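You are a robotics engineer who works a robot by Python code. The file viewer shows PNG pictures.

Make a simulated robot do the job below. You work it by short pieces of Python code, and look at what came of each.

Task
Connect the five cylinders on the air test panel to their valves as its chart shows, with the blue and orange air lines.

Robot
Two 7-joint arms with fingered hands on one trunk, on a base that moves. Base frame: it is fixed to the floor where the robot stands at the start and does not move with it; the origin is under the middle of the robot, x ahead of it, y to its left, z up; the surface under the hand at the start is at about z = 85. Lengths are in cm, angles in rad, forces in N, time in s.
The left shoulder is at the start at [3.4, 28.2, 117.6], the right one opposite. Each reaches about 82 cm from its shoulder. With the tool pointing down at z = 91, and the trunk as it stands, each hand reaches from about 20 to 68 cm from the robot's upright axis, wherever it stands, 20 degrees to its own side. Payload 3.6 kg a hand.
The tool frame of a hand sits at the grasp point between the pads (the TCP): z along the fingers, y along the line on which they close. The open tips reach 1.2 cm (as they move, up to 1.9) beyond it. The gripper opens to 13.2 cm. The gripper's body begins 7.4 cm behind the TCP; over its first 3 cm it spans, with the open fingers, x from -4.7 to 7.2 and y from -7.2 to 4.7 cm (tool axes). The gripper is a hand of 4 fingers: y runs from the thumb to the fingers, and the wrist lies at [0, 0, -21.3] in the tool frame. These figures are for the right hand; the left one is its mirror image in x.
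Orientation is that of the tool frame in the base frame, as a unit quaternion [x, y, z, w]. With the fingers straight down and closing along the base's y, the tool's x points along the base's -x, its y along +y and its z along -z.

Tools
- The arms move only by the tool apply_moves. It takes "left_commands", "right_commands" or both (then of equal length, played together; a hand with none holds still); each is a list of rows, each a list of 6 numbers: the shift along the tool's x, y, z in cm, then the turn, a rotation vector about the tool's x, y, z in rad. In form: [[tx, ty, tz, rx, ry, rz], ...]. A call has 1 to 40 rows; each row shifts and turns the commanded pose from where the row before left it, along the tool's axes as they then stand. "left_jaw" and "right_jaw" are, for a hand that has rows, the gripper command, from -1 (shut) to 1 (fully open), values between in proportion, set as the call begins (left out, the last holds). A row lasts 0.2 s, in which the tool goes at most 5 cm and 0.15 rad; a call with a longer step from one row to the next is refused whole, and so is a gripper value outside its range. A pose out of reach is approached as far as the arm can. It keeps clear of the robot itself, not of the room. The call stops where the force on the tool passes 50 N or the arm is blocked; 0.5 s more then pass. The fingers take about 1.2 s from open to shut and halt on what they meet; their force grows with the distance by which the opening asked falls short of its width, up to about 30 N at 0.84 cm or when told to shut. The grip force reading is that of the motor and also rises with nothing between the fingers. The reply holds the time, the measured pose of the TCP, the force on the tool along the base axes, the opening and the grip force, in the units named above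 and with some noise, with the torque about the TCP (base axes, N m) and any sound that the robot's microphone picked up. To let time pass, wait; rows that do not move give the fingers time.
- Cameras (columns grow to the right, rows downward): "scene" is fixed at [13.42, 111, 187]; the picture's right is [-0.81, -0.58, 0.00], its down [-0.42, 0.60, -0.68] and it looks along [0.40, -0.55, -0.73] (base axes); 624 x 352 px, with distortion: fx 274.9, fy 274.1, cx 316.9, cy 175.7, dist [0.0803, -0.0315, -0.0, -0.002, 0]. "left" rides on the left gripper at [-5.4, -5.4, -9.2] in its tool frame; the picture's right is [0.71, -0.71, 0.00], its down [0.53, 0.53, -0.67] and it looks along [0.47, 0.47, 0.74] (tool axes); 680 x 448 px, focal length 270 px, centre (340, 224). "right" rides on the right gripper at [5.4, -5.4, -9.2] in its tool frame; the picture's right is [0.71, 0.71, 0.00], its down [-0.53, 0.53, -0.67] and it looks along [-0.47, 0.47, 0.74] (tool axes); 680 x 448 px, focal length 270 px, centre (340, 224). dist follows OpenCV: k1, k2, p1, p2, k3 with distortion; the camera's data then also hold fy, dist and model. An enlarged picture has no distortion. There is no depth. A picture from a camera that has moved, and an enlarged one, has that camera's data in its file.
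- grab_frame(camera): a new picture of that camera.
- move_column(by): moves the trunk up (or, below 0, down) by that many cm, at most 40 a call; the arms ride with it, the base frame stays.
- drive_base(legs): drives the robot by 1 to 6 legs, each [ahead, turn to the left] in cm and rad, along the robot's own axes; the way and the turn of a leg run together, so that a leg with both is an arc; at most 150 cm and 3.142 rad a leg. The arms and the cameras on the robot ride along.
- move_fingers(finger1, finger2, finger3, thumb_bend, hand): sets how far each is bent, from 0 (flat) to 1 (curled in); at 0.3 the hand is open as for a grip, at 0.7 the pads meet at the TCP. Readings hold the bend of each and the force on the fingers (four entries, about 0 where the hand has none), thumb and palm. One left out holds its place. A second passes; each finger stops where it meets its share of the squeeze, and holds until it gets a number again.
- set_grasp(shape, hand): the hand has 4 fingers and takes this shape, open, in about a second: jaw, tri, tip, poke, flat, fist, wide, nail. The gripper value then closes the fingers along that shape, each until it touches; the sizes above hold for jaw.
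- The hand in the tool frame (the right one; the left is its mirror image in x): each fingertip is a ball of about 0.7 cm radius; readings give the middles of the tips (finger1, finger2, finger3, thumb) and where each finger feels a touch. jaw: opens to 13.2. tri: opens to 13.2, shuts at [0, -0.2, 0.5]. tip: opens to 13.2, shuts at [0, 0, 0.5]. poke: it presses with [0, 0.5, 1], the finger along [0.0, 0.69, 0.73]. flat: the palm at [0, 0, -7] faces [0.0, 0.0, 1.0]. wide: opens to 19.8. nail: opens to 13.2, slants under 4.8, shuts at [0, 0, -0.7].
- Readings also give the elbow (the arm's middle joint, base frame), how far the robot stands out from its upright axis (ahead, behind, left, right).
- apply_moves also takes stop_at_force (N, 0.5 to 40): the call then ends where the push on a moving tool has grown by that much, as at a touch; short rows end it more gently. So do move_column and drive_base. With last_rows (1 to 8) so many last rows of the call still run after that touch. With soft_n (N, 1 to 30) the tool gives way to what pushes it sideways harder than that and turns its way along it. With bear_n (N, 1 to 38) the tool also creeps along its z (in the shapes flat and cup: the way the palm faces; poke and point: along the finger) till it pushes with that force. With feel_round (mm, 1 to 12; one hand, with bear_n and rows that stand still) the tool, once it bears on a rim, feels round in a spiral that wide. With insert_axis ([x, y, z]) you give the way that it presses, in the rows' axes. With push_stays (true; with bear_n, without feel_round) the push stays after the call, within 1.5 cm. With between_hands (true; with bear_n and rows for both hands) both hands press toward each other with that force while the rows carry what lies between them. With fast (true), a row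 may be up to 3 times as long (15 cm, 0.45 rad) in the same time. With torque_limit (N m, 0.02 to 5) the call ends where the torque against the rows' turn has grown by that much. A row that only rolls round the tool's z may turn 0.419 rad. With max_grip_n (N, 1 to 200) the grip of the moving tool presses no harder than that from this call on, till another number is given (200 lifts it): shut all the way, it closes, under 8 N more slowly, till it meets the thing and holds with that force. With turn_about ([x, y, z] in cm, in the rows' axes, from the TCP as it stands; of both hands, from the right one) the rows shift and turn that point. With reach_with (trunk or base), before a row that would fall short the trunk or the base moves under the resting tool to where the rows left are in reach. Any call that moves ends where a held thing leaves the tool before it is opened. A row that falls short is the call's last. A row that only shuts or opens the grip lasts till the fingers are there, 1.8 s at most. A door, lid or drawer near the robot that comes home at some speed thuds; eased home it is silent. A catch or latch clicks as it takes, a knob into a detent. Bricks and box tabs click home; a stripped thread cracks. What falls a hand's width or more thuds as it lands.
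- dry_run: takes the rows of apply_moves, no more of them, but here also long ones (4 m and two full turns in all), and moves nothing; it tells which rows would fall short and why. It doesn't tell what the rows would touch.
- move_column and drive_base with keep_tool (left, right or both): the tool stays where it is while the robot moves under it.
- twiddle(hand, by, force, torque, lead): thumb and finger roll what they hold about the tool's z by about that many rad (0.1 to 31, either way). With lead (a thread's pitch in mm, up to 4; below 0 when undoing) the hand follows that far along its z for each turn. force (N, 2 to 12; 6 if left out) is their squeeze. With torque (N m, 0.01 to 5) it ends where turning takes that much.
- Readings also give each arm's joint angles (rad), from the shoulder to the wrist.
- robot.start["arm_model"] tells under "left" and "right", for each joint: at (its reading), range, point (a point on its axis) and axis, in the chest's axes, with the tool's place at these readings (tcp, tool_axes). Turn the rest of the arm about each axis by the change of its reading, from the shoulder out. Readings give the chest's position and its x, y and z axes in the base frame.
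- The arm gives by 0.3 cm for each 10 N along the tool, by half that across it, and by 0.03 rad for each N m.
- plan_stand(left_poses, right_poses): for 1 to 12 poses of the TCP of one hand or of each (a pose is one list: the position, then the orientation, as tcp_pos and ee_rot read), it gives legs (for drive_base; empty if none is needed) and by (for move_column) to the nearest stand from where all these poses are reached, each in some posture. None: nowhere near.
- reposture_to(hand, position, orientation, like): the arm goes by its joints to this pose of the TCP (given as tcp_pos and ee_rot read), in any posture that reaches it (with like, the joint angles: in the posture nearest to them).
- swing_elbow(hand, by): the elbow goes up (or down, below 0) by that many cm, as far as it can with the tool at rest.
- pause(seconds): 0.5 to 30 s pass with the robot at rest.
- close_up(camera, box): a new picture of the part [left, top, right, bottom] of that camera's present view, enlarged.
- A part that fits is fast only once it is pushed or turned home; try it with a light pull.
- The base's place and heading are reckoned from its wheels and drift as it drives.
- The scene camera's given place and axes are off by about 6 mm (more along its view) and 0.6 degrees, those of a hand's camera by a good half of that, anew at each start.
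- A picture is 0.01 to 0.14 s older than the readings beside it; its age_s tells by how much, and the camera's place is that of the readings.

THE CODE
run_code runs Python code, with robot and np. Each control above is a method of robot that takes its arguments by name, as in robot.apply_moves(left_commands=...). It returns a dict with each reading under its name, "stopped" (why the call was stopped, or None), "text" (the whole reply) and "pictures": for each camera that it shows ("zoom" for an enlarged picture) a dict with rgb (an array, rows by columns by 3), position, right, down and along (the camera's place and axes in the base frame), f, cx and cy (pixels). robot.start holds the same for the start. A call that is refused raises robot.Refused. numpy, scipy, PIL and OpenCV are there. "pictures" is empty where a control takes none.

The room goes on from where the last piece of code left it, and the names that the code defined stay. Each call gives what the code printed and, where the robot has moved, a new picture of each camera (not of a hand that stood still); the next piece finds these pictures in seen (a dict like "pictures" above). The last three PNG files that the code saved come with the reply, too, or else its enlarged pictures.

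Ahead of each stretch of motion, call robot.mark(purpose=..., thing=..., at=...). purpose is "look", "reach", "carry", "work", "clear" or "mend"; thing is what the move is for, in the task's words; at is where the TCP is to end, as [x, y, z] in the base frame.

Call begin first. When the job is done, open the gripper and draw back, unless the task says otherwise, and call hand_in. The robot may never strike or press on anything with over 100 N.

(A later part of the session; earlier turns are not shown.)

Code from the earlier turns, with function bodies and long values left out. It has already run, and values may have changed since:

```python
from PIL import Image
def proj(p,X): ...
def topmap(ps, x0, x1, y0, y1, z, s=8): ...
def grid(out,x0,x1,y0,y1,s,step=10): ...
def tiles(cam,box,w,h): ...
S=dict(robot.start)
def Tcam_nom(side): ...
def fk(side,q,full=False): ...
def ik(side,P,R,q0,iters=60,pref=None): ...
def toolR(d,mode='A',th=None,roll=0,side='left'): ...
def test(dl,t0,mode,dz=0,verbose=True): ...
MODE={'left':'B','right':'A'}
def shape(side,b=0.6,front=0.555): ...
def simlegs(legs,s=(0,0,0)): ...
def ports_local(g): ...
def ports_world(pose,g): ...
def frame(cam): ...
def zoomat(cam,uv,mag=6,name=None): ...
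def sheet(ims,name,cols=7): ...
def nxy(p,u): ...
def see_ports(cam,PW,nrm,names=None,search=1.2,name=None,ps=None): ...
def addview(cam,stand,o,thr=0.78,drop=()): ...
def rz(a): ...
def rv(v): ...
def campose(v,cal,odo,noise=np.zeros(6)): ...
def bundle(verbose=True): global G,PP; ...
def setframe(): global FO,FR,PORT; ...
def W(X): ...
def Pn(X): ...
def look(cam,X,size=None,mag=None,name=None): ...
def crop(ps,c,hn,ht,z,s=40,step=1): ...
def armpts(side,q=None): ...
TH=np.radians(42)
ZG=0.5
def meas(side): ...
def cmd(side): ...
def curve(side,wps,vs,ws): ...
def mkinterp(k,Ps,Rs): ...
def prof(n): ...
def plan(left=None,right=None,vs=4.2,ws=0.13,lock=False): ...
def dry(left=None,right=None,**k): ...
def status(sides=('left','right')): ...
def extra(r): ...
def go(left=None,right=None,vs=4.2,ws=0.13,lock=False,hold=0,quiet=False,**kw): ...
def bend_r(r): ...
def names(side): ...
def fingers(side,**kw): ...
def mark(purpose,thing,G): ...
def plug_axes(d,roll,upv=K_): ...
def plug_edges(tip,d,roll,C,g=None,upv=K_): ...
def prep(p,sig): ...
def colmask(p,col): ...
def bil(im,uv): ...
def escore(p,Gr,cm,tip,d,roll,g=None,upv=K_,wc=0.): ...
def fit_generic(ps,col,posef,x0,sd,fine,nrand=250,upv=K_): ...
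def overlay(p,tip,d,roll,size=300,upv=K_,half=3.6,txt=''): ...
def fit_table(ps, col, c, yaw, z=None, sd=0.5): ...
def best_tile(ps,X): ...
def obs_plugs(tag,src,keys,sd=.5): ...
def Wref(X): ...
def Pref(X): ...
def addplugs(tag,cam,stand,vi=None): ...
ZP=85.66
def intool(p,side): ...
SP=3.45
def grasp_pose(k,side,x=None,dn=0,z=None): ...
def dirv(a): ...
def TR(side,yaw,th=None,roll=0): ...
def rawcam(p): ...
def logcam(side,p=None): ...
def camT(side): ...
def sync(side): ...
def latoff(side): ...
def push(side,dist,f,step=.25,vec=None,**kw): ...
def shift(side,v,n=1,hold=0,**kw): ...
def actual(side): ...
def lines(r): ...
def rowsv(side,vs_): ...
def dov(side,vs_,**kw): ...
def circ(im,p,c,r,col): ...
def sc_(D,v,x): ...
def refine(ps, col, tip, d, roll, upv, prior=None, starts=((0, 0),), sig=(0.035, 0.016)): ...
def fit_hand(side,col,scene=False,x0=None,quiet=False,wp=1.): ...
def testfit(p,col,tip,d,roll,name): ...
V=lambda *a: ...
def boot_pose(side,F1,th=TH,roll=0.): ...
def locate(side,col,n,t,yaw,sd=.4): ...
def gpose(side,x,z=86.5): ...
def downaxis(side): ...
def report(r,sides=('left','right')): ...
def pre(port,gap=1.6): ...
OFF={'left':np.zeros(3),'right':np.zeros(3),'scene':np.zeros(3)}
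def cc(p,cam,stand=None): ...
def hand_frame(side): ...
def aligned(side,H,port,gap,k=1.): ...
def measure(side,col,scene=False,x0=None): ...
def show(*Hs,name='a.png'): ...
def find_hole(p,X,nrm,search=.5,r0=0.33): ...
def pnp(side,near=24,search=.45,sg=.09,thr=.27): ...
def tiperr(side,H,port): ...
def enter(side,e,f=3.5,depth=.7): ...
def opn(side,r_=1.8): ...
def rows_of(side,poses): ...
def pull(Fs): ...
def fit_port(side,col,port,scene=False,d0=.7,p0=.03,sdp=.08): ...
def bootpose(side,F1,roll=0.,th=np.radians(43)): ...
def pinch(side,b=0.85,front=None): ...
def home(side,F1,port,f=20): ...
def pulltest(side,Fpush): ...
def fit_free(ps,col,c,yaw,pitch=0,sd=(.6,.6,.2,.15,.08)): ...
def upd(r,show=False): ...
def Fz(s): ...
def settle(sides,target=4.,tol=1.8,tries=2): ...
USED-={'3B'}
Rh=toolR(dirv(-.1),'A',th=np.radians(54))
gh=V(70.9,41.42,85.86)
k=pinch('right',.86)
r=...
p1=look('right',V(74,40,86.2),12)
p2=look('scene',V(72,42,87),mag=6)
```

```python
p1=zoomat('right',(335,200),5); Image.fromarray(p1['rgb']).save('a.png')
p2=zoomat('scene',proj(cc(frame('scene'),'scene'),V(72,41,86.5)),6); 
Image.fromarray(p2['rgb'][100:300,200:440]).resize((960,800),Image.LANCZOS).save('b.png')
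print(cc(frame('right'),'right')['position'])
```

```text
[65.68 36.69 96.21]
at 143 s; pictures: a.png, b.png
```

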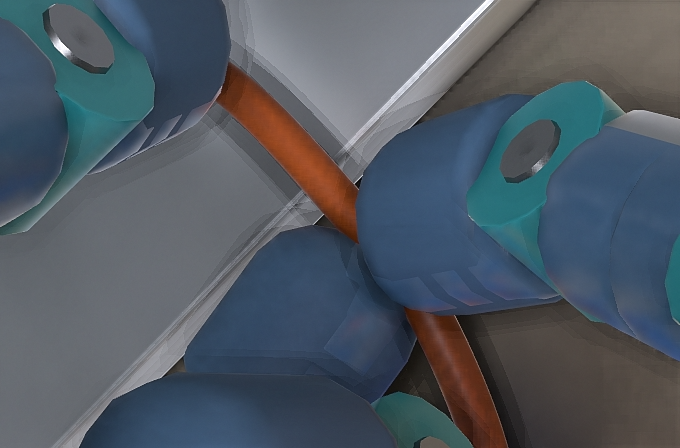

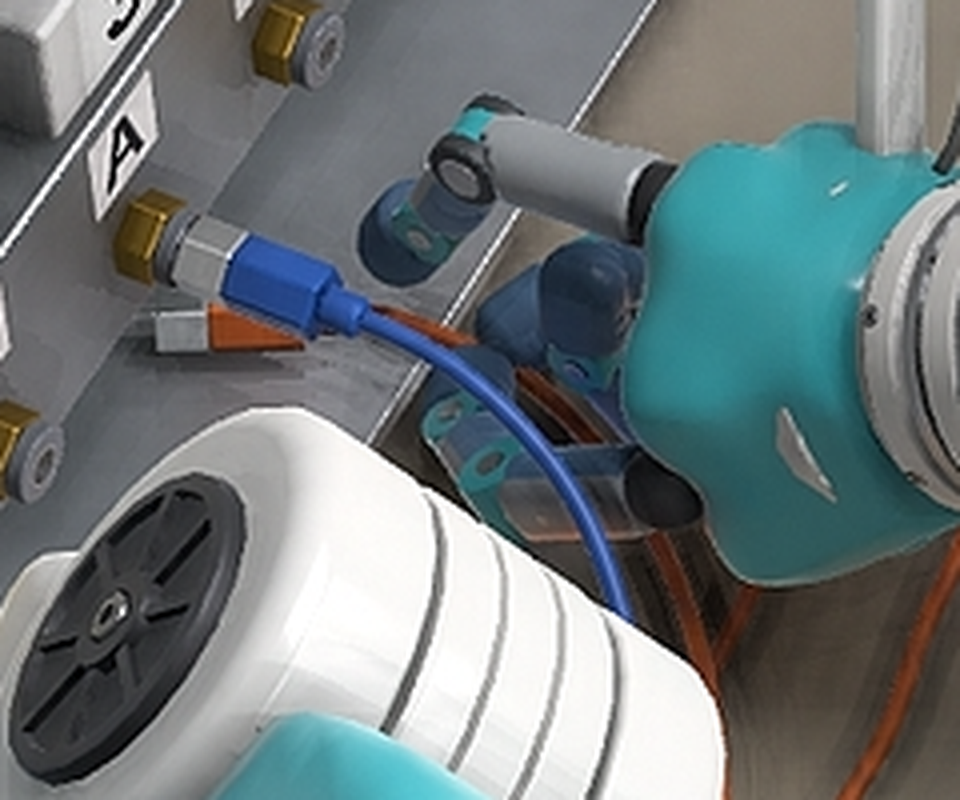

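```python
mark('mend','orange air line (drag its fallen plug off the base plate)',V(67,40.6,86.0))
r,F,mv=dov('right',[V(-.5,-.1,0)]*3,stop_at_force=10)
p1=look('right',V(73,41,86.2),12); Image.fromarray(p1['rgb']).save('a.png')
p2=zoomat('scene',proj(cc(frame('scene'),'scene'),V(72,41,86.5)),6); 
Image.fromarray(p2['rgb'][100:300,200:440]).resize((960,800),Image.LANCZOS).save('b.png')
```

```text
right moved [-1.37 -0.38 -0.06] F [-0.05  0.31  0.  ] ff [0.0, 0.0, 0.0, 0.1, 0.0, 0.0] |
at 145 s; pictures: scene, right, a.png, b.png
```

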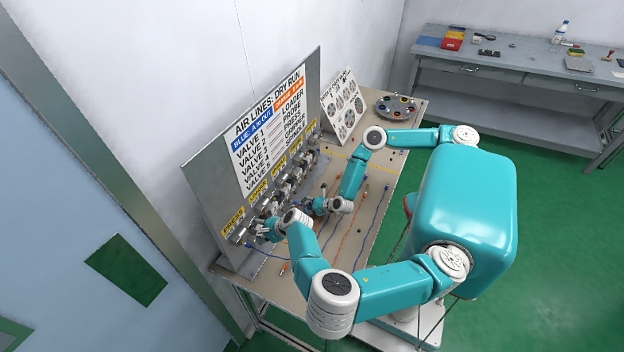

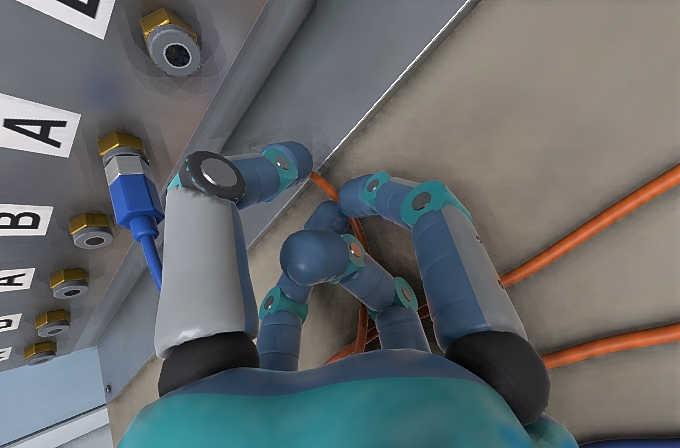

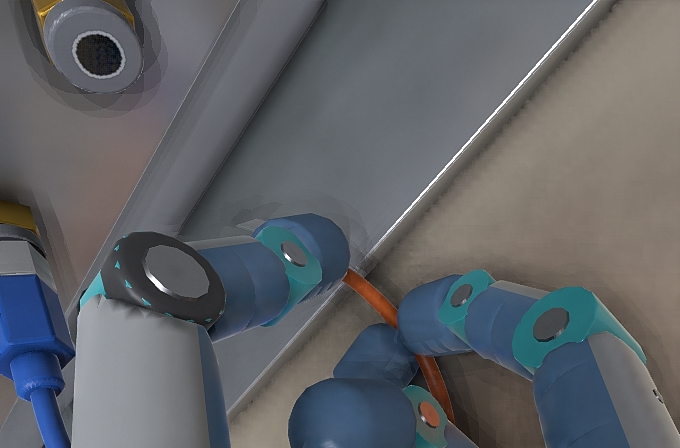

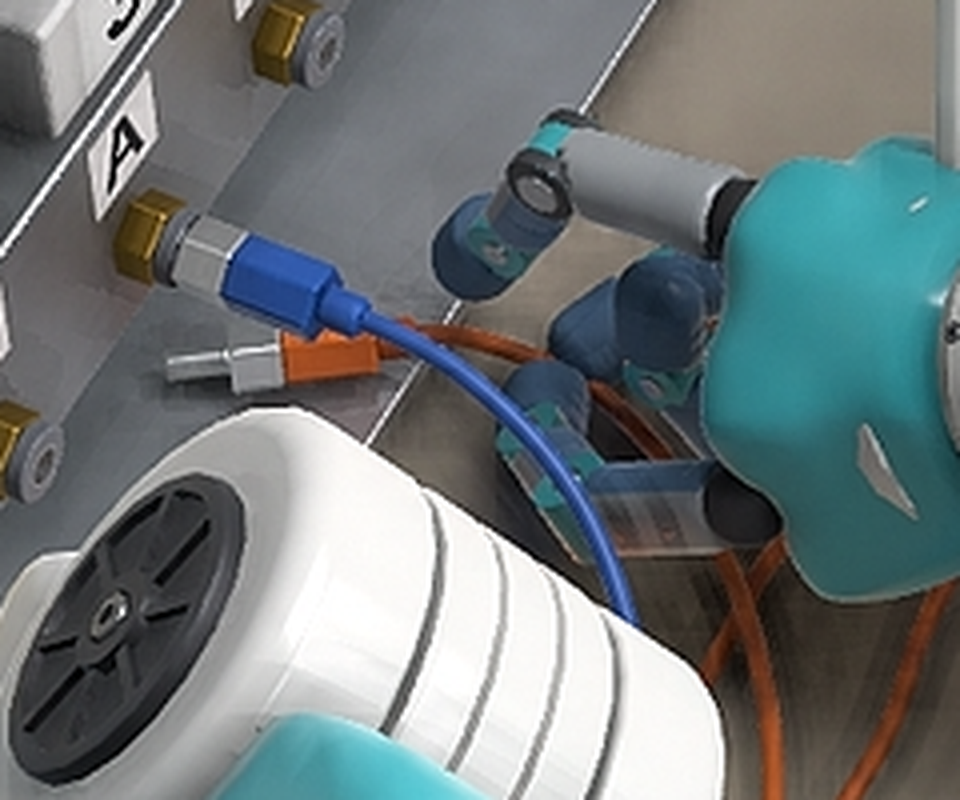

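```python
ps=look('scene',V(74,42.5,86.3),mag=6)
x,sc,pose=fit_table([ps],'o',(74.3,42.6),.55,z=86.26,sd=.8); print(x,sc)
Image.fromarray(overlay(ps,*pose,size=500,half=4)).save('a.png')
```

```text
[74.35 43.22  0.61] 0.907583282259015
at 145 s; pictures: a.png
```

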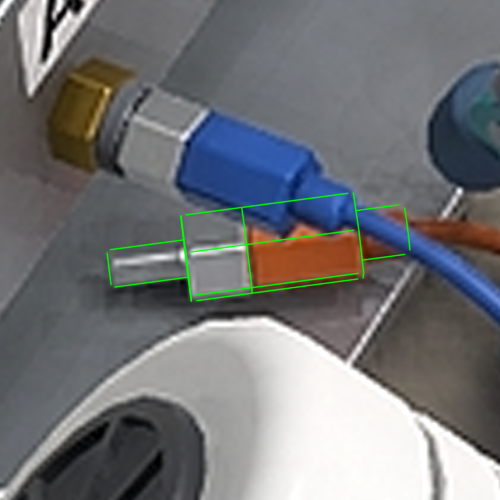

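```python
g0,R0=cmd('right'); 
mark('mend','orange air line (drag its fallen plug off the base plate)',g0+V(-5.,-3.,1.0))
r=go(right=[(g0+V(-1.5,-.8,.6),None),(g0+V(-5.,-3.,1.0),None)],vs=1.3,stop_at_force=10)
p1=look('right',V(68,39.5,86.2),12); Image.fromarray(p1['rgb']).save('a.png')
ps=look('scene',V(69.3,40.3,85.7),mag=6); Image.fromarray(ps['rgb']).save('b.png')
```

```text
>> right joints allow a turn about the tool's z of: [4.887, -0.873]
right G [64.28 38.28 86.82] err [-0.12  0.16 -0.04] rot [0.001, 0.001, 0.005] F [-0.27 -0.46 -0.2 ] q [1.679, 0.187, -2.002, 1.679, 0.653, -1.377, -0.784] ff [0.0, 0.0, 0.0, 0.0, 0.0, 0.0] bend [0.72, 1.0, 0.72, 0.57]
at 148 s; pictures: scene, right, a.png, b.png
```

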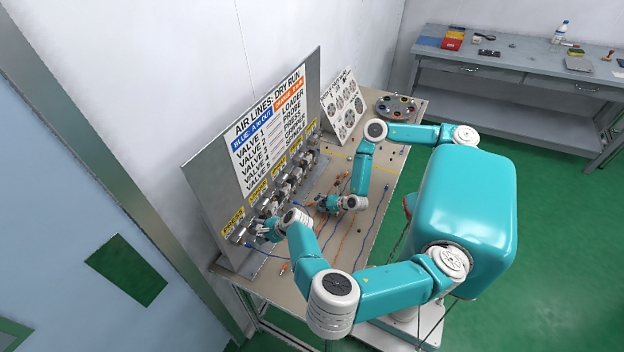

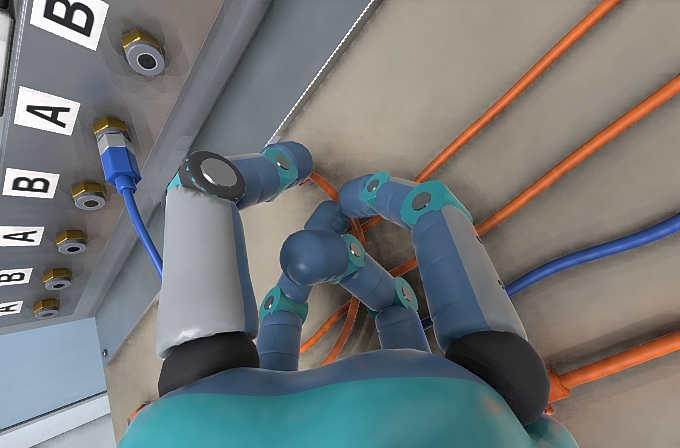

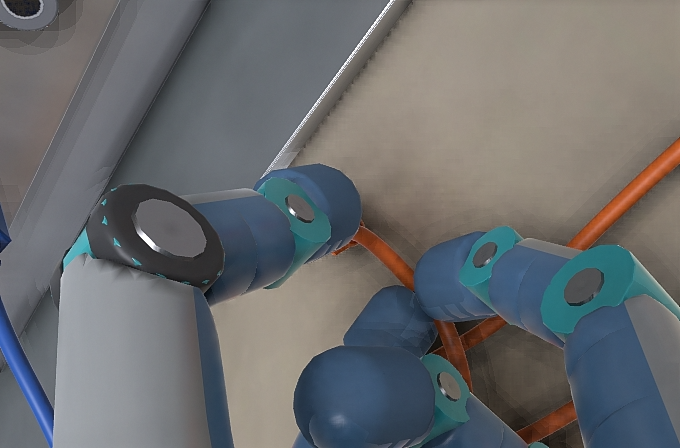

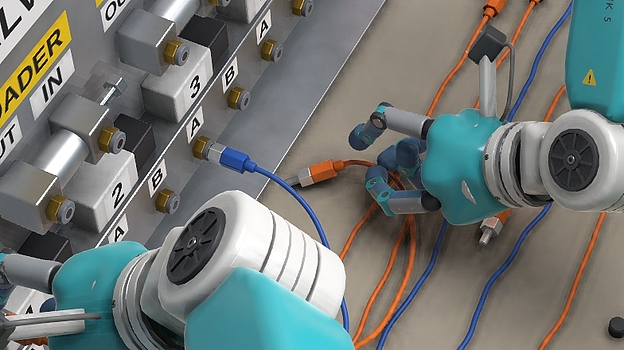

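```python
mark('mend','orange air line (let go of the hose)',cmd('right')[0])
r=fingers('right',finger1=bend_r(1.9),finger3=bend_r(1.9),thumb_bend=bend_r(3.5))
ps=look('scene',V(69.3,41.3,85.7),mag=6)
best=None
for yw in (.7,.9):
    x,sc,pose=fit_table([ps],'o',(68.8,41.8),yw,sd=.9); print(x,sc)
    if best is None or sc>best[1]: best=(x,sc,pose)
x,sc,pose=best
Image.fromarray(overlay(ps,*pose,size=500,half=4)).save('a.png');Image.fromarray(ps['rgb']).save('b.png')
```

```text
right [0.62, 1.0, 0.62, 0.53] [[1.95, -0.01, 0.52], [-0.03, -1.69, -3.84], [-1.99, 0.01, 0.57], [-0.03, -3.42, 0.45]] [0.0, 0.0, 0.1, 0.0, 0.1, 0.1] F [-0.46 -1.04  0.4 ] None
[69.81 37.67  0.51] 0.6179316790726677
[69.56 37.35  0.25] 0.8798495583517982
at 149 s; pictures: scene, right, a.png, b.png
```

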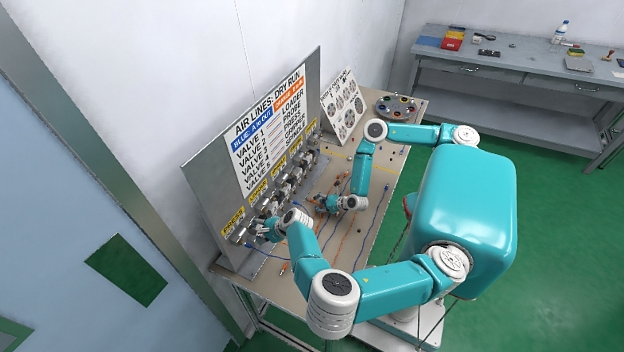

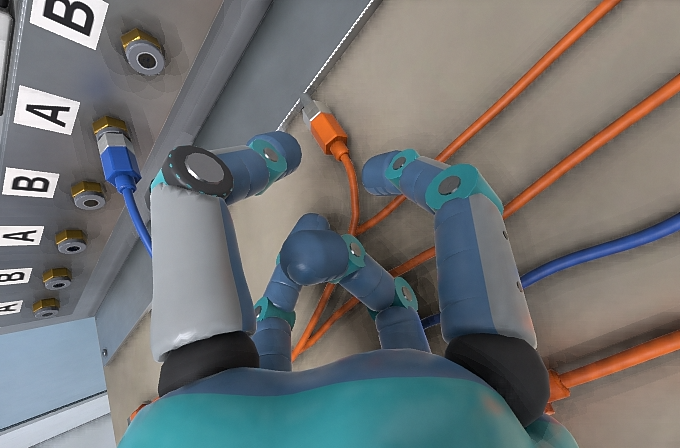

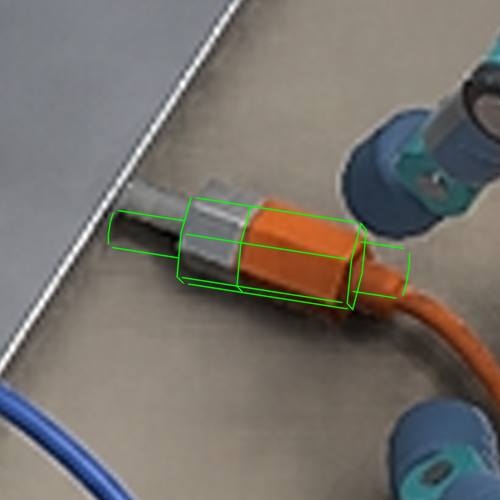

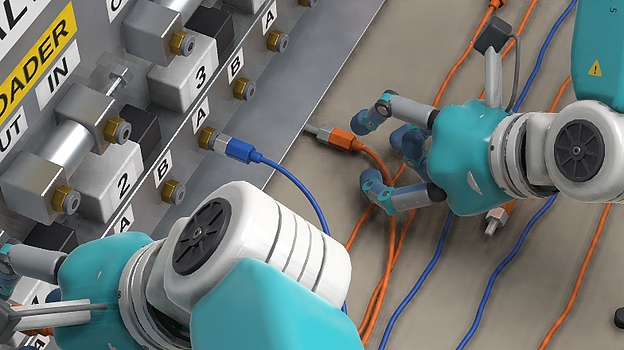

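```python
sync('right'); pnp('right')
p=look('right',V(69.6,37.3,ZP),7); ps=look('scene',V(69.6,37.3,85.7),mag=6)
x,sc,pose=fit_table([p],'o',(69.6,37.3),.05,sd=.4); print(x,sc)
Ff=fit_free([p,ps],'o',V(x[0],x[1],85.7),x[2],sd=(.2,.2,.1,.06,.05))
sheet([overlay(p,*pose,size=340,half=3.5)]+Ff['im'],'a.png',3)
print(cmd('right'),OFF,SP,TH,ZG)
```

```text
right pnp [('3B', 0.85), ('2B', 0.85)] off [ 0.07 -0.   -0.01] cost 0.3
[69.61 37.27 -0.02] 0.8105484920755498
free plug: c [69.5  37.24 85.75] yaw -0.011 pitch -0.008 roll 0.26 sc 1.51
(array([64.41, 38.22, 86.83]), array([[-0.09, -0.59,  0.8 ],
       [-1.  ,  0.06, -0.07],
       [-0.  , -0.81, -0.59]])) {'left': array([0., 0., 0.]), 'right': array([ 0.07, -0.  , -0.01]), 'scene': array([0., 0., 0.])} 3.45 0.7330382858376184 0.5
at 149 s; pictures: a.png
```

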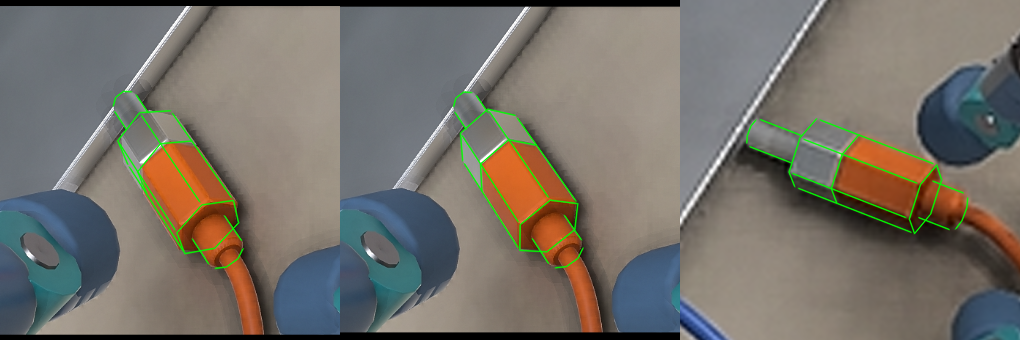

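```python
TH=np.radians(50)
x=np.array([69.5,37.24,-0.01]); G,R=gpose('right',x,86.0); G=G-OFF['right']
mark('mend','orange air line (grip its plug anew)',G)
r=go(right=[(G+V(-1.0,0,.9),R),(G+V(0,0,.25),R),(G+V(0,0,-.1),R)],vs=1.6,stop_at_force=6)
report(r,['right'])
p=look('right',V(69.5,37.3,ZP),7); x2,sc,pose=fit_table([p],'o',(69.5,37.25),0,sd=.2); print(x2,sc)
Image.fromarray(overlay(p,*pose,size=500,half=3.5)).save('a.png')
```

```text
>> right joints allow a turn about the tool's z of: [5.061, -1.047]
right G [68.11 37.13 85.91] err [-0.14 -0.12  0.  ] rot [-0.007, -0.01, -0.005] F [ 0.5  -0.68  0.1 ] q [1.667, 0.262, -2.023, 1.602, 0.634, -1.171, -0.915] ff [0.0, 0.0, 0.0, 0.1, 0.0, 0.0] bend [0.62, 1.0, 0.62, 0.53]
right [68.29 37.13 85.87] F [ 0.5  -0.68  0.1 ] [0.0, 0.0, 0.0, 0.1, 0.0, 0.0] [[2.0, 0.03, 0.59], [-0.03, -1.69, -3.84], [-1.99, 0.01, 0.57], [-0.03, -3.42, 0.45]] None
[69.48 37.17  0.03] 0.898868470908797
at 151 s; pictures: scene, right, a.png
```

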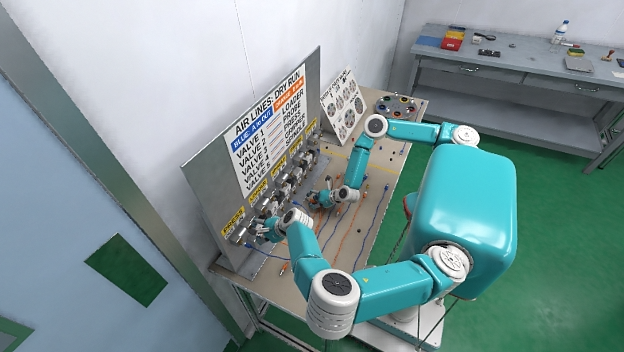

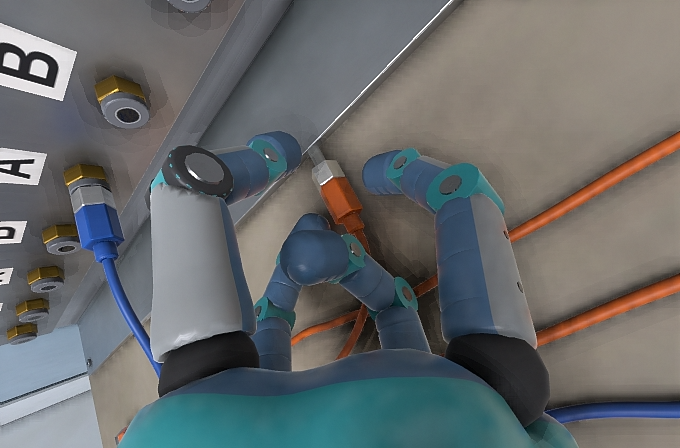

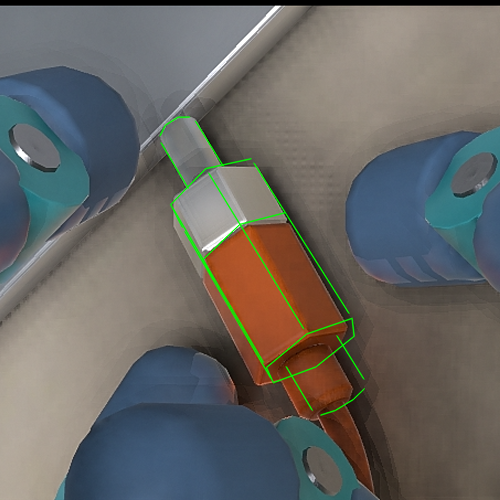

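```python
r,F,mv=dov('right',[V(0,0.03,-.14)])
P=pinch('right',.88)
```

```text
right moved [-0.02 -0.03 -0.04] F [1.47 0.99 0.  ] ff [0.0, 0.0, 0.0, 0.0, 0.0, 0.0] | 
right pinch tips [[1.13, 0.05, 0.17], [-1.0, -0.02, 0.07]] ff [9.9, 0.1, 9.9, 0.1, 0.0, 0.0] touch [[0.6, 0.0, 0.22], [-0.64, -0.01, 0.18]] F [-0.18  0.13  0.8 ]
at 152 s; pictures: scene, right
```

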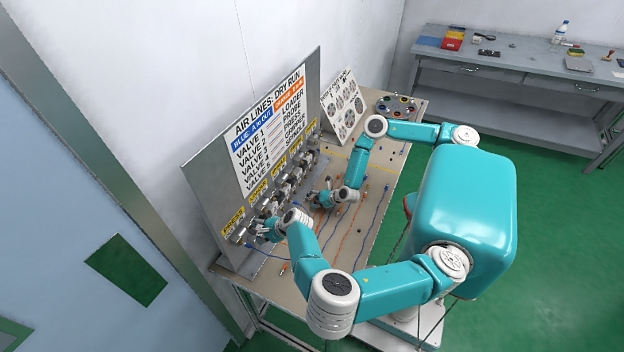

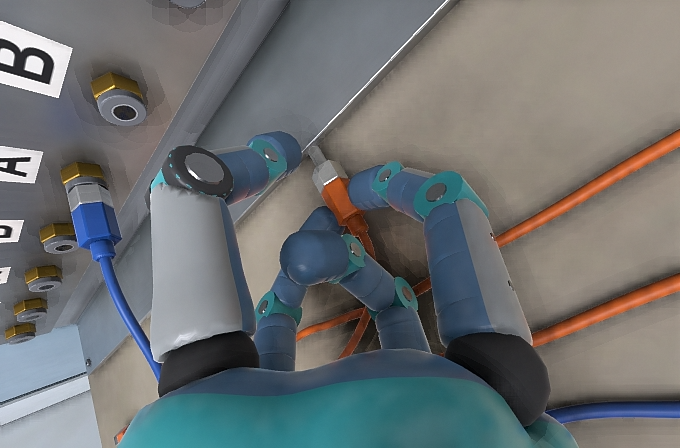

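```python
H=measure('right','o',scene=True,x0=[-.1,-.15,0,.4]); show(H); print(actual('right')[0])
```

```text
right pnp [('3B', 0.86), ('2B', 0.85)] off [-0.01  0.06  0.03] cost 0.2
right in hand [-0.234, 0.041, -0.001, 0.448, 0.022, -0.085] lat exp -0.06 sc 1.51 tip(f,l,u) [ 3.22 -0.01  0.04] tip [71.47 37.11 85.91] d [1.   0.01 0.01]
[68.27 37.11 85.83]
at 152 s; pictures: a.png
```

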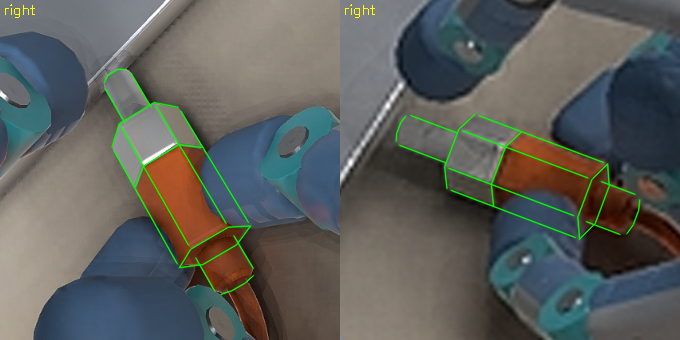

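```python
g0,R0=cmd('right'); G=pre('3B',1.5)
mark('carry','orange air line plug to valve 3 port B',G)
r=go(right=[(g0+V(-.2,.2,2.5),None),(G,TR('right',0,th=np.radians(45)))],vs=2.2)
P=pinch('right',.9)
H=measure('right','o',scene=True,x0=[-.2,0,0.08,.45]); show(H)
```

```text
>> right joints allow a turn about the tool's z of: [5.236, -1.396]
right G [69.57 40.5  92.34] err [-0.18  0.1   0.07] rot [0.002, -0.004, -0.001] F [-0.91  0.65 -0.5 ] q [1.799, 0.279, -1.916, 1.538, 0.908, -1.084, -1.136] ff [10.0, 0.0, 10.0, 0.1, 0.0, 0.0] bend [0.69, 1.0, 0.71, 0.53]
right pinch tips [[1.23, -0.05, 0.3], [-0.86, 0.03, 0.08]] ff [9.6, 0.0, 9.6, 0.1, 0.0, 0.0] touch [[0.81, 0.02, 0.31], [-0.54, -0.03, 0.11]] F [ 0.04 -0.41 -0.2 ] 
right pnp [('4A', 0.83)] off [ 0.06 -0.08  0.04] cost 0.6
right in hand [-0.224, 0.044, 0.012, 0.477, 0.059, -0.126] lat exp -0.18 sc 1.24 tip(f,l,u) [3.22 0.06 0.08] tip [72.93 40.64 92.08] d [ 1.    0.06 -0.07]
at 155 s; pictures: scene, right, a.png
```

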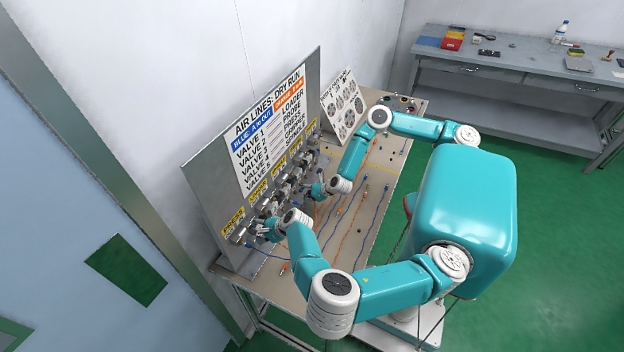

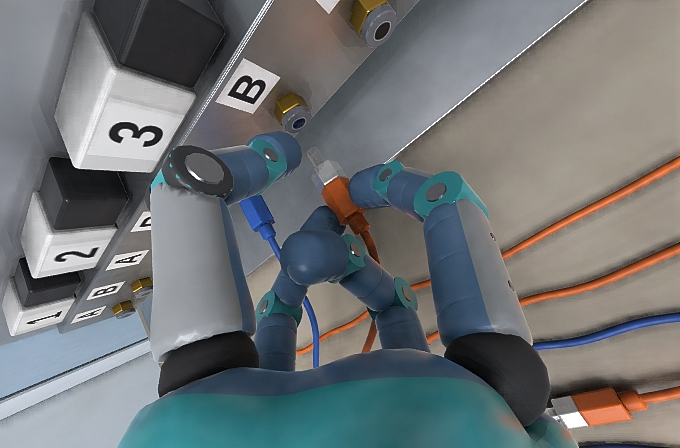

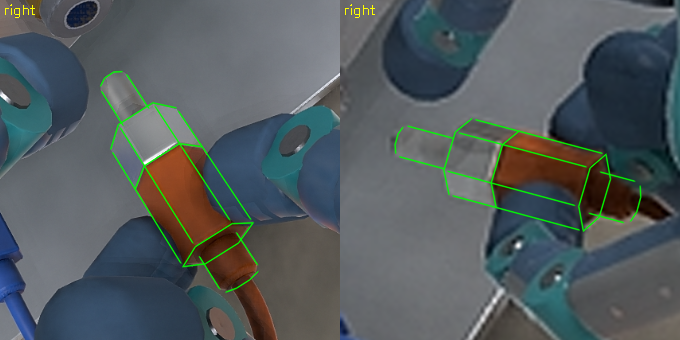

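```python
G,R=aligned('right',H,'3B',.45)
mark('carry','orange air line plug to valve 3 port B',G)
r=go(right=[(G,R)],vs=1.0,ws=.06,stop_at_force=4)
H=measure('right','o',scene=True,x0=H['x']); show(H); print('tiperr',tiperr('right',H,'3B')); Image.fromarray(H['p']['rgb']).save('b.png')
```

```text
>> right joints allow a turn about the tool's z of: [5.236, -1.222]
right G [70.65 40.35 91.79] err [-0.12 -0.25 -0.15] rot [-0.002, 0.004, -0.006] F [ 0.49 -0.08  0.3 ] q [1.78, 0.23, -1.934, 1.478, 0.86, -1.141, -1.066] ff [9.6, 0.0, 9.5, 0.1, 0.0, 0.0] bend [0.68, 1.0, 0.71, 0.53]
right pnp [('4A', 0.83)] off [0.1  0.11 0.06] cost 1.2
right in hand [-0.242, 0.088, 0.008, 0.482, 0.064, -0.15] lat exp -0.18 sc 1.27 tip(f,l,u) [3.2  0.05 0.12] tip [74.13 40.34 91.91] d [ 1.   -0.   -0.01]
tiperr [0.37 0.05 0.11]
at 156 s; pictures: scene, right, a.png, b.png
```

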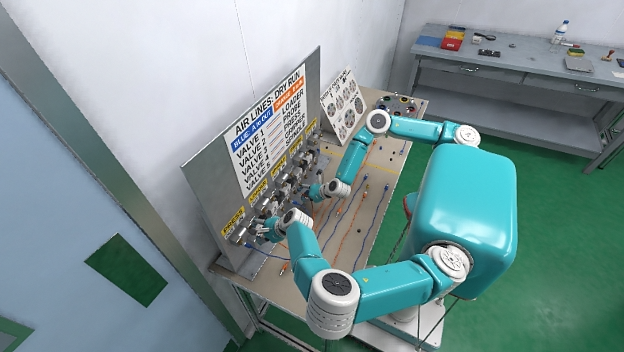

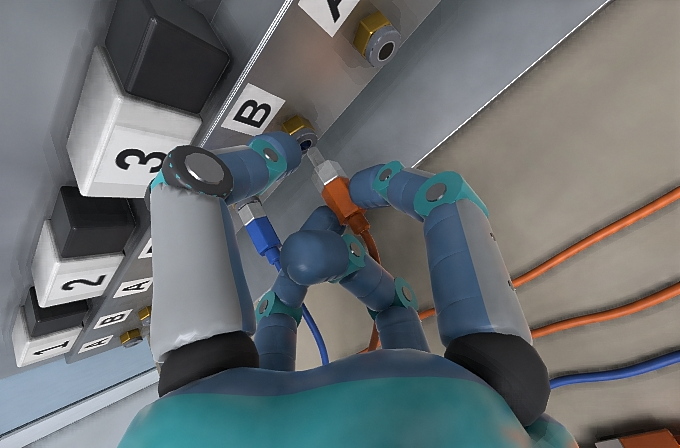

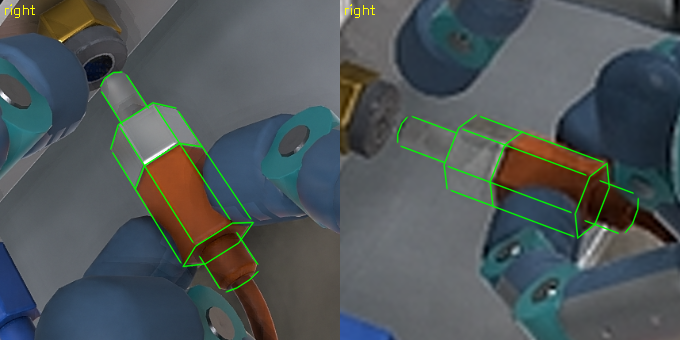

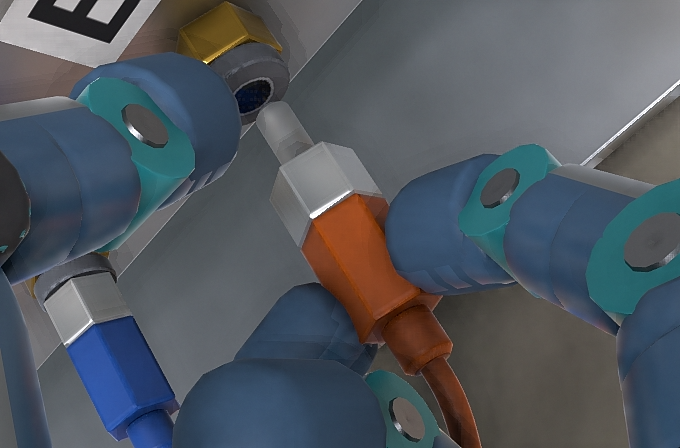

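```python
e=tiperr('right',H,'3B')
mark('work','orange air line plug into valve 3 port B',cmd('right')[0]+V(1.0,0,0))
r,Fo,dep=enter('right',e,f=3.2,depth=.7)
F1=fit_port('right','o','3B',scene=True,d0=max(.2,dep),p0=0.0); show(F1)
```

```text
right moved [0.68 0.03 0.38] F [-0.94 -0.87 -0.3 ] ff [10.5, 0.1, 10.7, 0.0, 0.0, 0.0] | stopped in row 6 (right hand): the force on the tool changed by as much as was asked; the commanded pose now lies on the row's line, as far along as t
  depth by travel 0.30 [[0.81, 0.02, 0.17], [-0.46, -0.04, 0.07]]
3B depth 0.26 pitch -0.020 yaw 0.007 roll 0.50 off [-0.01 -0.  ] sc 1.17 boot [-4.24 -0.04  0.08]
at 158 s; pictures: scene, right, a.png
```

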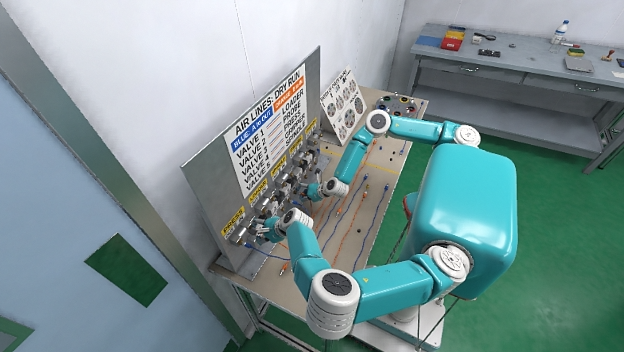

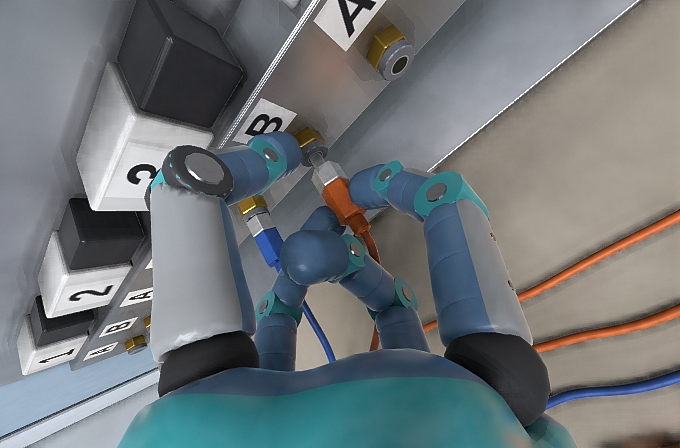

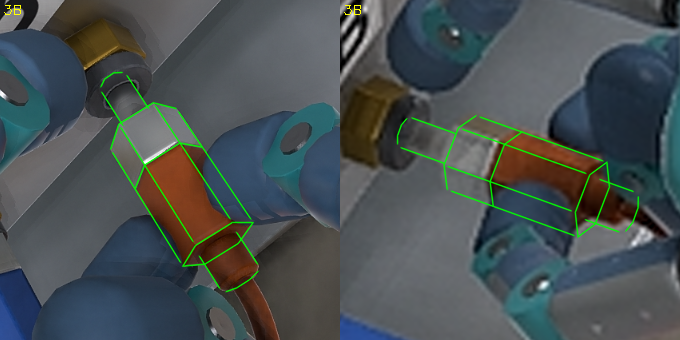

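```python
mark('work','orange air line plug into valve 3 port B (shift the pinch behind its shoulder)',cmd('right')[0]+V(-1.2,0,-.8))
r=opn('right',1.8)
sync('right'); pnp('right')
F1=fit_port('right','o','3B',scene=True,d0=.3,p0=0.15); show(F1)
```

```text
right pnp [('4A', 0.76), ('3B', 0.42)] off [ 0.21  0.1  -0.15] cost 3.6
3B depth 0.31 pitch 0.141 yaw 0.032 roll 0.54 off [ 0.01 -0.02] sc 1.40 boot [-4.15 -0.13 -0.65]
at 159 s; pictures: scene, a.png
```

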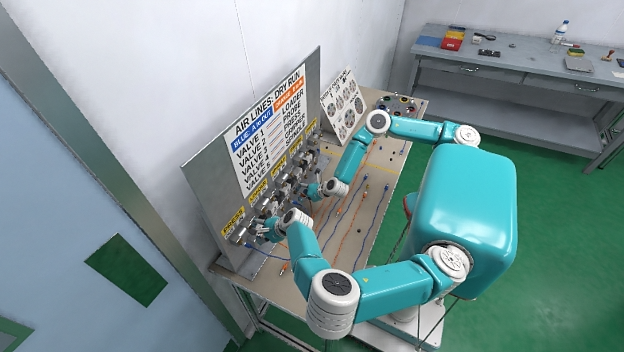

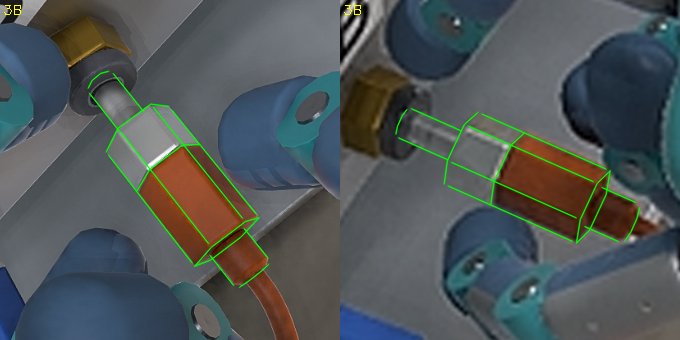

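```python
USED.add('3B')
sync('right'); pnp('right')
F1=fit_port('right','o','3B',scene=True,d0=.3,p0=0.14); show(F1)
print(cmd('right')[0],OFF['right'],bootpose('right',F1)[0])
```

```text
right pnp [('4A', 0.76)] off [0.09 0.12 0.05] cost 1.1
3B depth 0.24 pitch 0.147 yaw 0.031 roll 0.53 off [0.08 0.08] sc 1.42 boot [-4.21 -0.06 -0.58]
[71.55 40.4  92.17] [0.09 0.12 0.05] [70.24 40.22 91.25]
at 159 s; pictures: a.png
```

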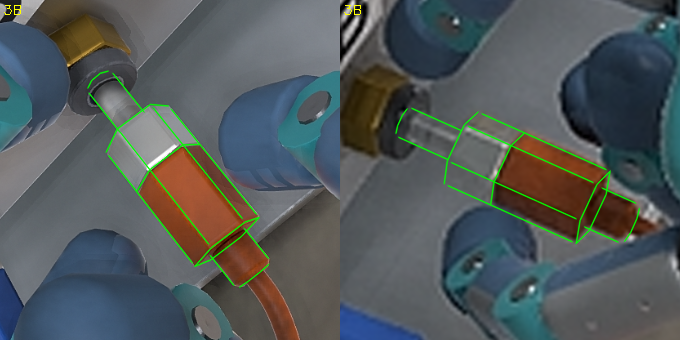

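```python
G,_=bootpose('right',F1); G=G+V(.1,0,-.03)
mark('work','orange air line plug into valve 3 port B (shift the pinch behind its shoulder)',G)
r=go(right=[(G,None)],vs=1.0,quiet=True)
P=pinch('right',.88)
sync('right'); pnp('right')
F2=fit_port('right','o','3B',scene=True,d0=.28,p0=0.1); show(F2); print(cmd('right')[0]+OFF['right']-PORT['3B'])
```

```text
>> right joints allow a turn about the tool's z of: [5.236, -1.222]
right pinch tips [[0.66, 0.06, -0.02], [-0.84, 0.07, 0.05]] ff [8.5, 0.0, 10.2, 0.0, 0.0, 0.0] touch [[0.31, -0.07, -0.12], [-0.53, -0.18, 0.07]] F [ 0.89 -0.14  0.9 ] 
right pnp [('4A', 0.82)] off [ 0.05 -0.02  0.04] cost 0.3
3B depth 0.07 pitch -0.125 yaw -0.049 roll 0.50 off [ 0.   -0.03] sc 1.29 boot [-4.39  0.22  0.53]
[-4.05 -0.06 -0.87]
at 161 s; pictures: scene, right, a.png
```

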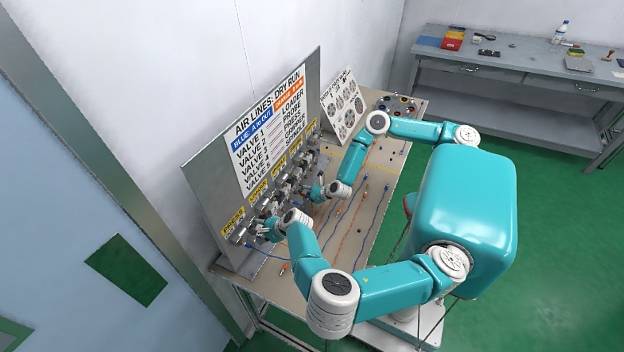

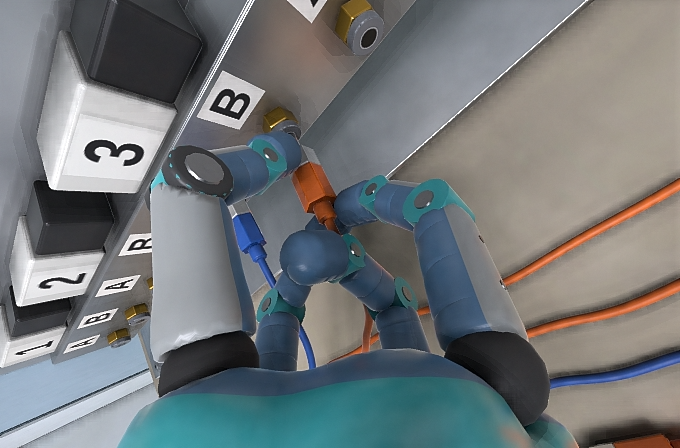

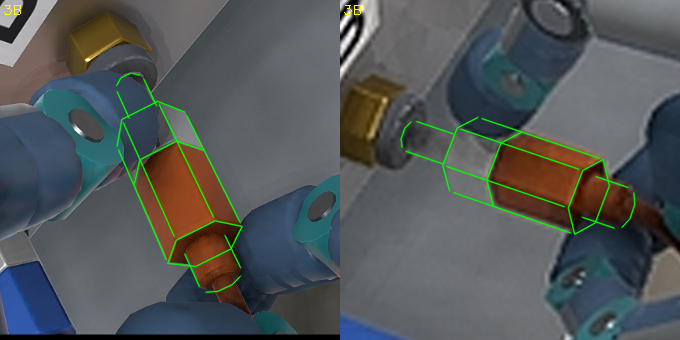

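```python
p=look('right',V(71.5,40.4,92),6); Image.fromarray(p['rgb']).save('a.png')
ps=look('scene',V(72,40.4,92),mag=6); uv=proj(ps,V(71.8,40.4,92)).astype(int)
Image.fromarray(ps['rgb'][uv[1]-70:uv[1]+70,uv[0]-90:uv[0]+90]).resize((900,700),Image.LANCZOS).save('b.png')
print(S['right_fingertips'],S['right_finger forces'],S.get('right_touch'))
```

```text
[[0.66, 0.06, -0.02], [-0.03, -1.69, -3.84], [-0.84, 0.07, 0.05], [-0.03, -3.42, 0.45]] [8.5, 0.0, 10.2, 0.0, 0.0, 0.0] [[0.31, -0.07, -0.12], None, [-0.53, -0.18, 0.07], None]
at 161 s; pictures: a.png, b.png
```

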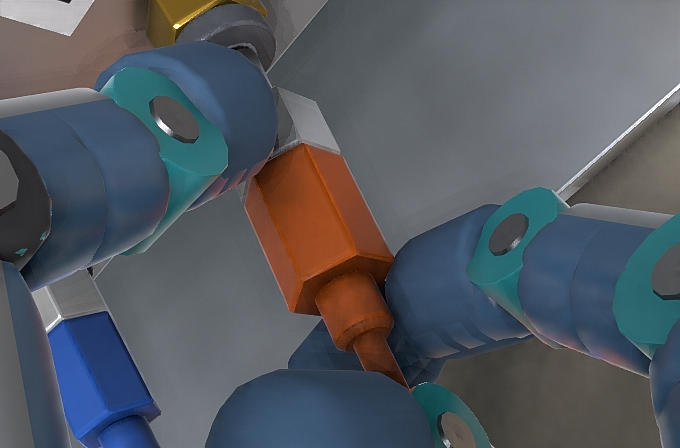

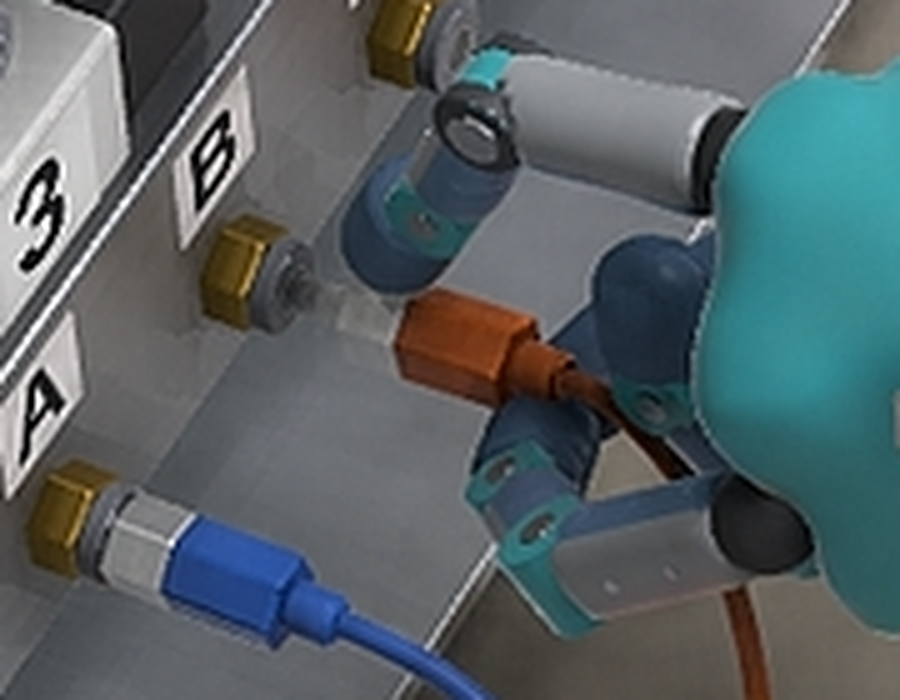

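```python
g=robot.grab_frame(camera='right'); print([k for k in g.keys()]); print(g['text'][:1500])
```

```text
['stopped', 'text', 'taken', 'pictures']
taken
at 161 s; pictures: none, as the robot has not moved
```

```python
r=upd(robot.pause(seconds=.5)); print(r['right_bend'],r['right_fingertips'],r['right_finger forces'],r.get('right_touch'),FR.T@np.array(r.get('right_mean force')))
sync('right'); pnp('right')
F2=fit_port('right','o','3B',scene=True,d0=.15,p0=-0.1); show(F2); print(cmd('right')[0]+OFF['right']-PORT['3B'])
```

```text
[0.74, 1.0, 0.73, 0.53] [[0.22, -0.03, -0.28], [-0.03, -1.69, -3.84], [-0.5, -0.02, -0.16], [-0.03, -3.42, 0.45]] [0.0, 0.0, 0.0, 0.0, 0.0, 0.1] None [ 0.27  0.05 -0.15]
right pnp [('4A', 0.82)] off [ 0.05 -0.01  0.04] cost 0.2
3B depth 0.06 pitch -0.125 yaw -0.051 roll 0.51 off [-0.   -0.03] sc 1.28 boot [-4.4   0.23  0.54]
[-4.06 -0.07 -0.86]
at 162 s; pictures: scene, a.png
```

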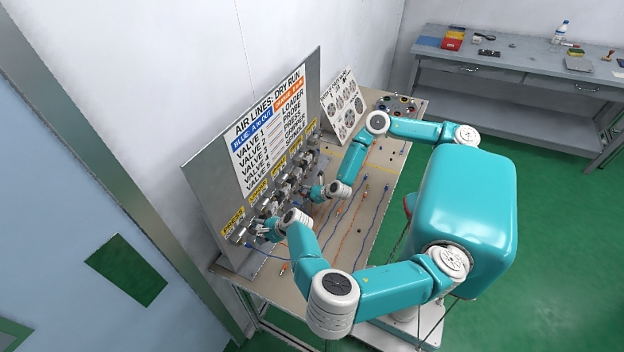

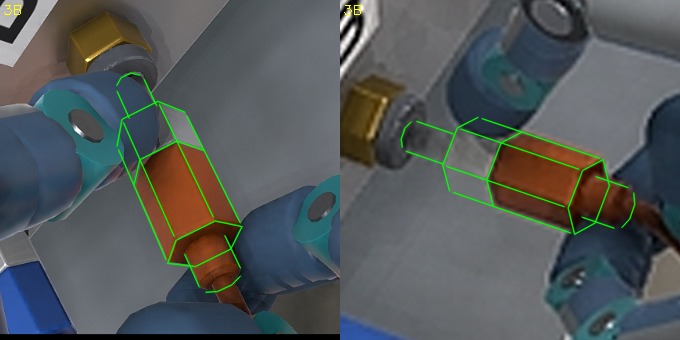

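```python
mark('mend','orange air line plug (seat it again in valve 3 port B)',cmd('right')[0]+V(.43,-.15,-.5))
r=fingers('right',thumb_bend=bend_r(4.4))
r,F,mv=dov('right',[V(.18,-.05,-.1),V(.14,-.05,-.2),V(.11,-.05,-.2)],stop_at_force=2.5)
sync('right'); pnp('right')
F2=fit_port('right','o','3B',scene=True,d0=.25,p0=-0.0); show(F2); print(cmd('right')[0]+OFF['right']-PORT['3B'])
```

```text
right [0.74, 1.0, 0.73, 0.46] [[0.22, -0.03, -0.28], [-0.03, -1.69, -3.84], [-0.5, -0.02, -0.16], [-0.01, -4.45, 0.46]] [0.1, 0.1, 0.0, 0.0, 0.0, 0.0] F [ 0.04  0.9  -0.6 ] None
right moved [ 0.49 -0.06 -0.5 ] F [-2.33 -0.65 -1.1 ] ff [0.0, 0.0, 0.0, 0.0, 0.0, 0.1] | 
right pnp [('4A', 0.85)] off [ 0.02 -0.11  0.01] cost 0.6
3B depth 0.18 pitch -0.018 yaw 0.023 roll 0.44 off [0.05 0.02] sc 1.30 boot [-4.32 -0.05  0.1 ]
[-3.61 -0.21 -1.4 ]
at 165 s; pictures: scene, right, a.png
```

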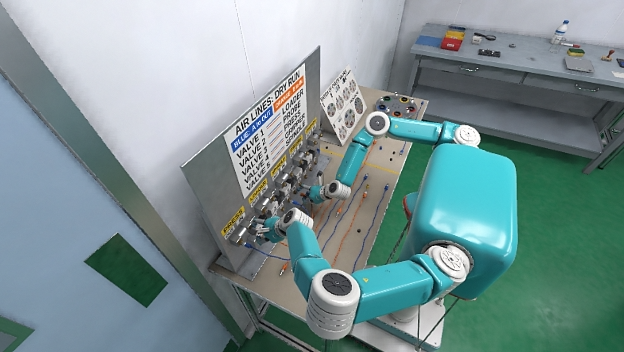

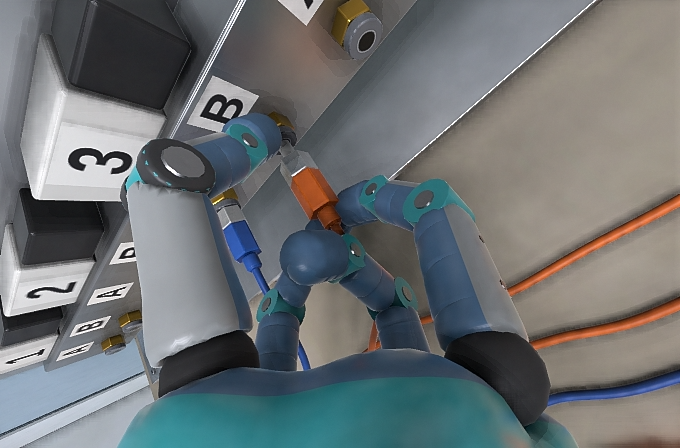

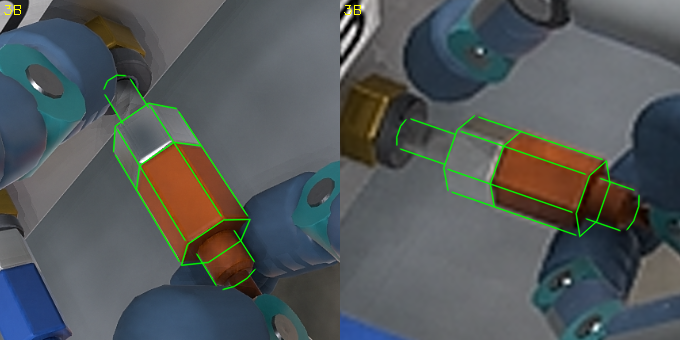

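```python
r,F,mv=dov('right',[V(.13,.06,-.08),V(.12,.06,-.12),V(.05,0,-.15)],stop_at_force=3)
sync('right'); pnp('right')
F2=fit_port('right','o','3B',scene=True,d0=.28,p0=0.05); show(F2); print(cmd('right')[0]+OFF['right']-PORT['3B'],r.get('right_touch'))
```

```text
right moved [ 0.22 -0.01 -0.35] F [-1.99  0.2  -0.5 ] ff [0.1, 0.0, 0.1, 0.1, 0.0, 0.0] | 
right pnp [('4A', 0.84)] off [0.08 0.06 0.06] cost 0.7
3B depth 0.23 pitch 0.017 yaw 0.001 roll 0.49 off [0.05 0.04] sc 1.31 boot [-4.27  0.04 -0.04]
[-3.32 -0.06 -1.7 ] None
at 166 s; pictures: scene, right, a.png
```

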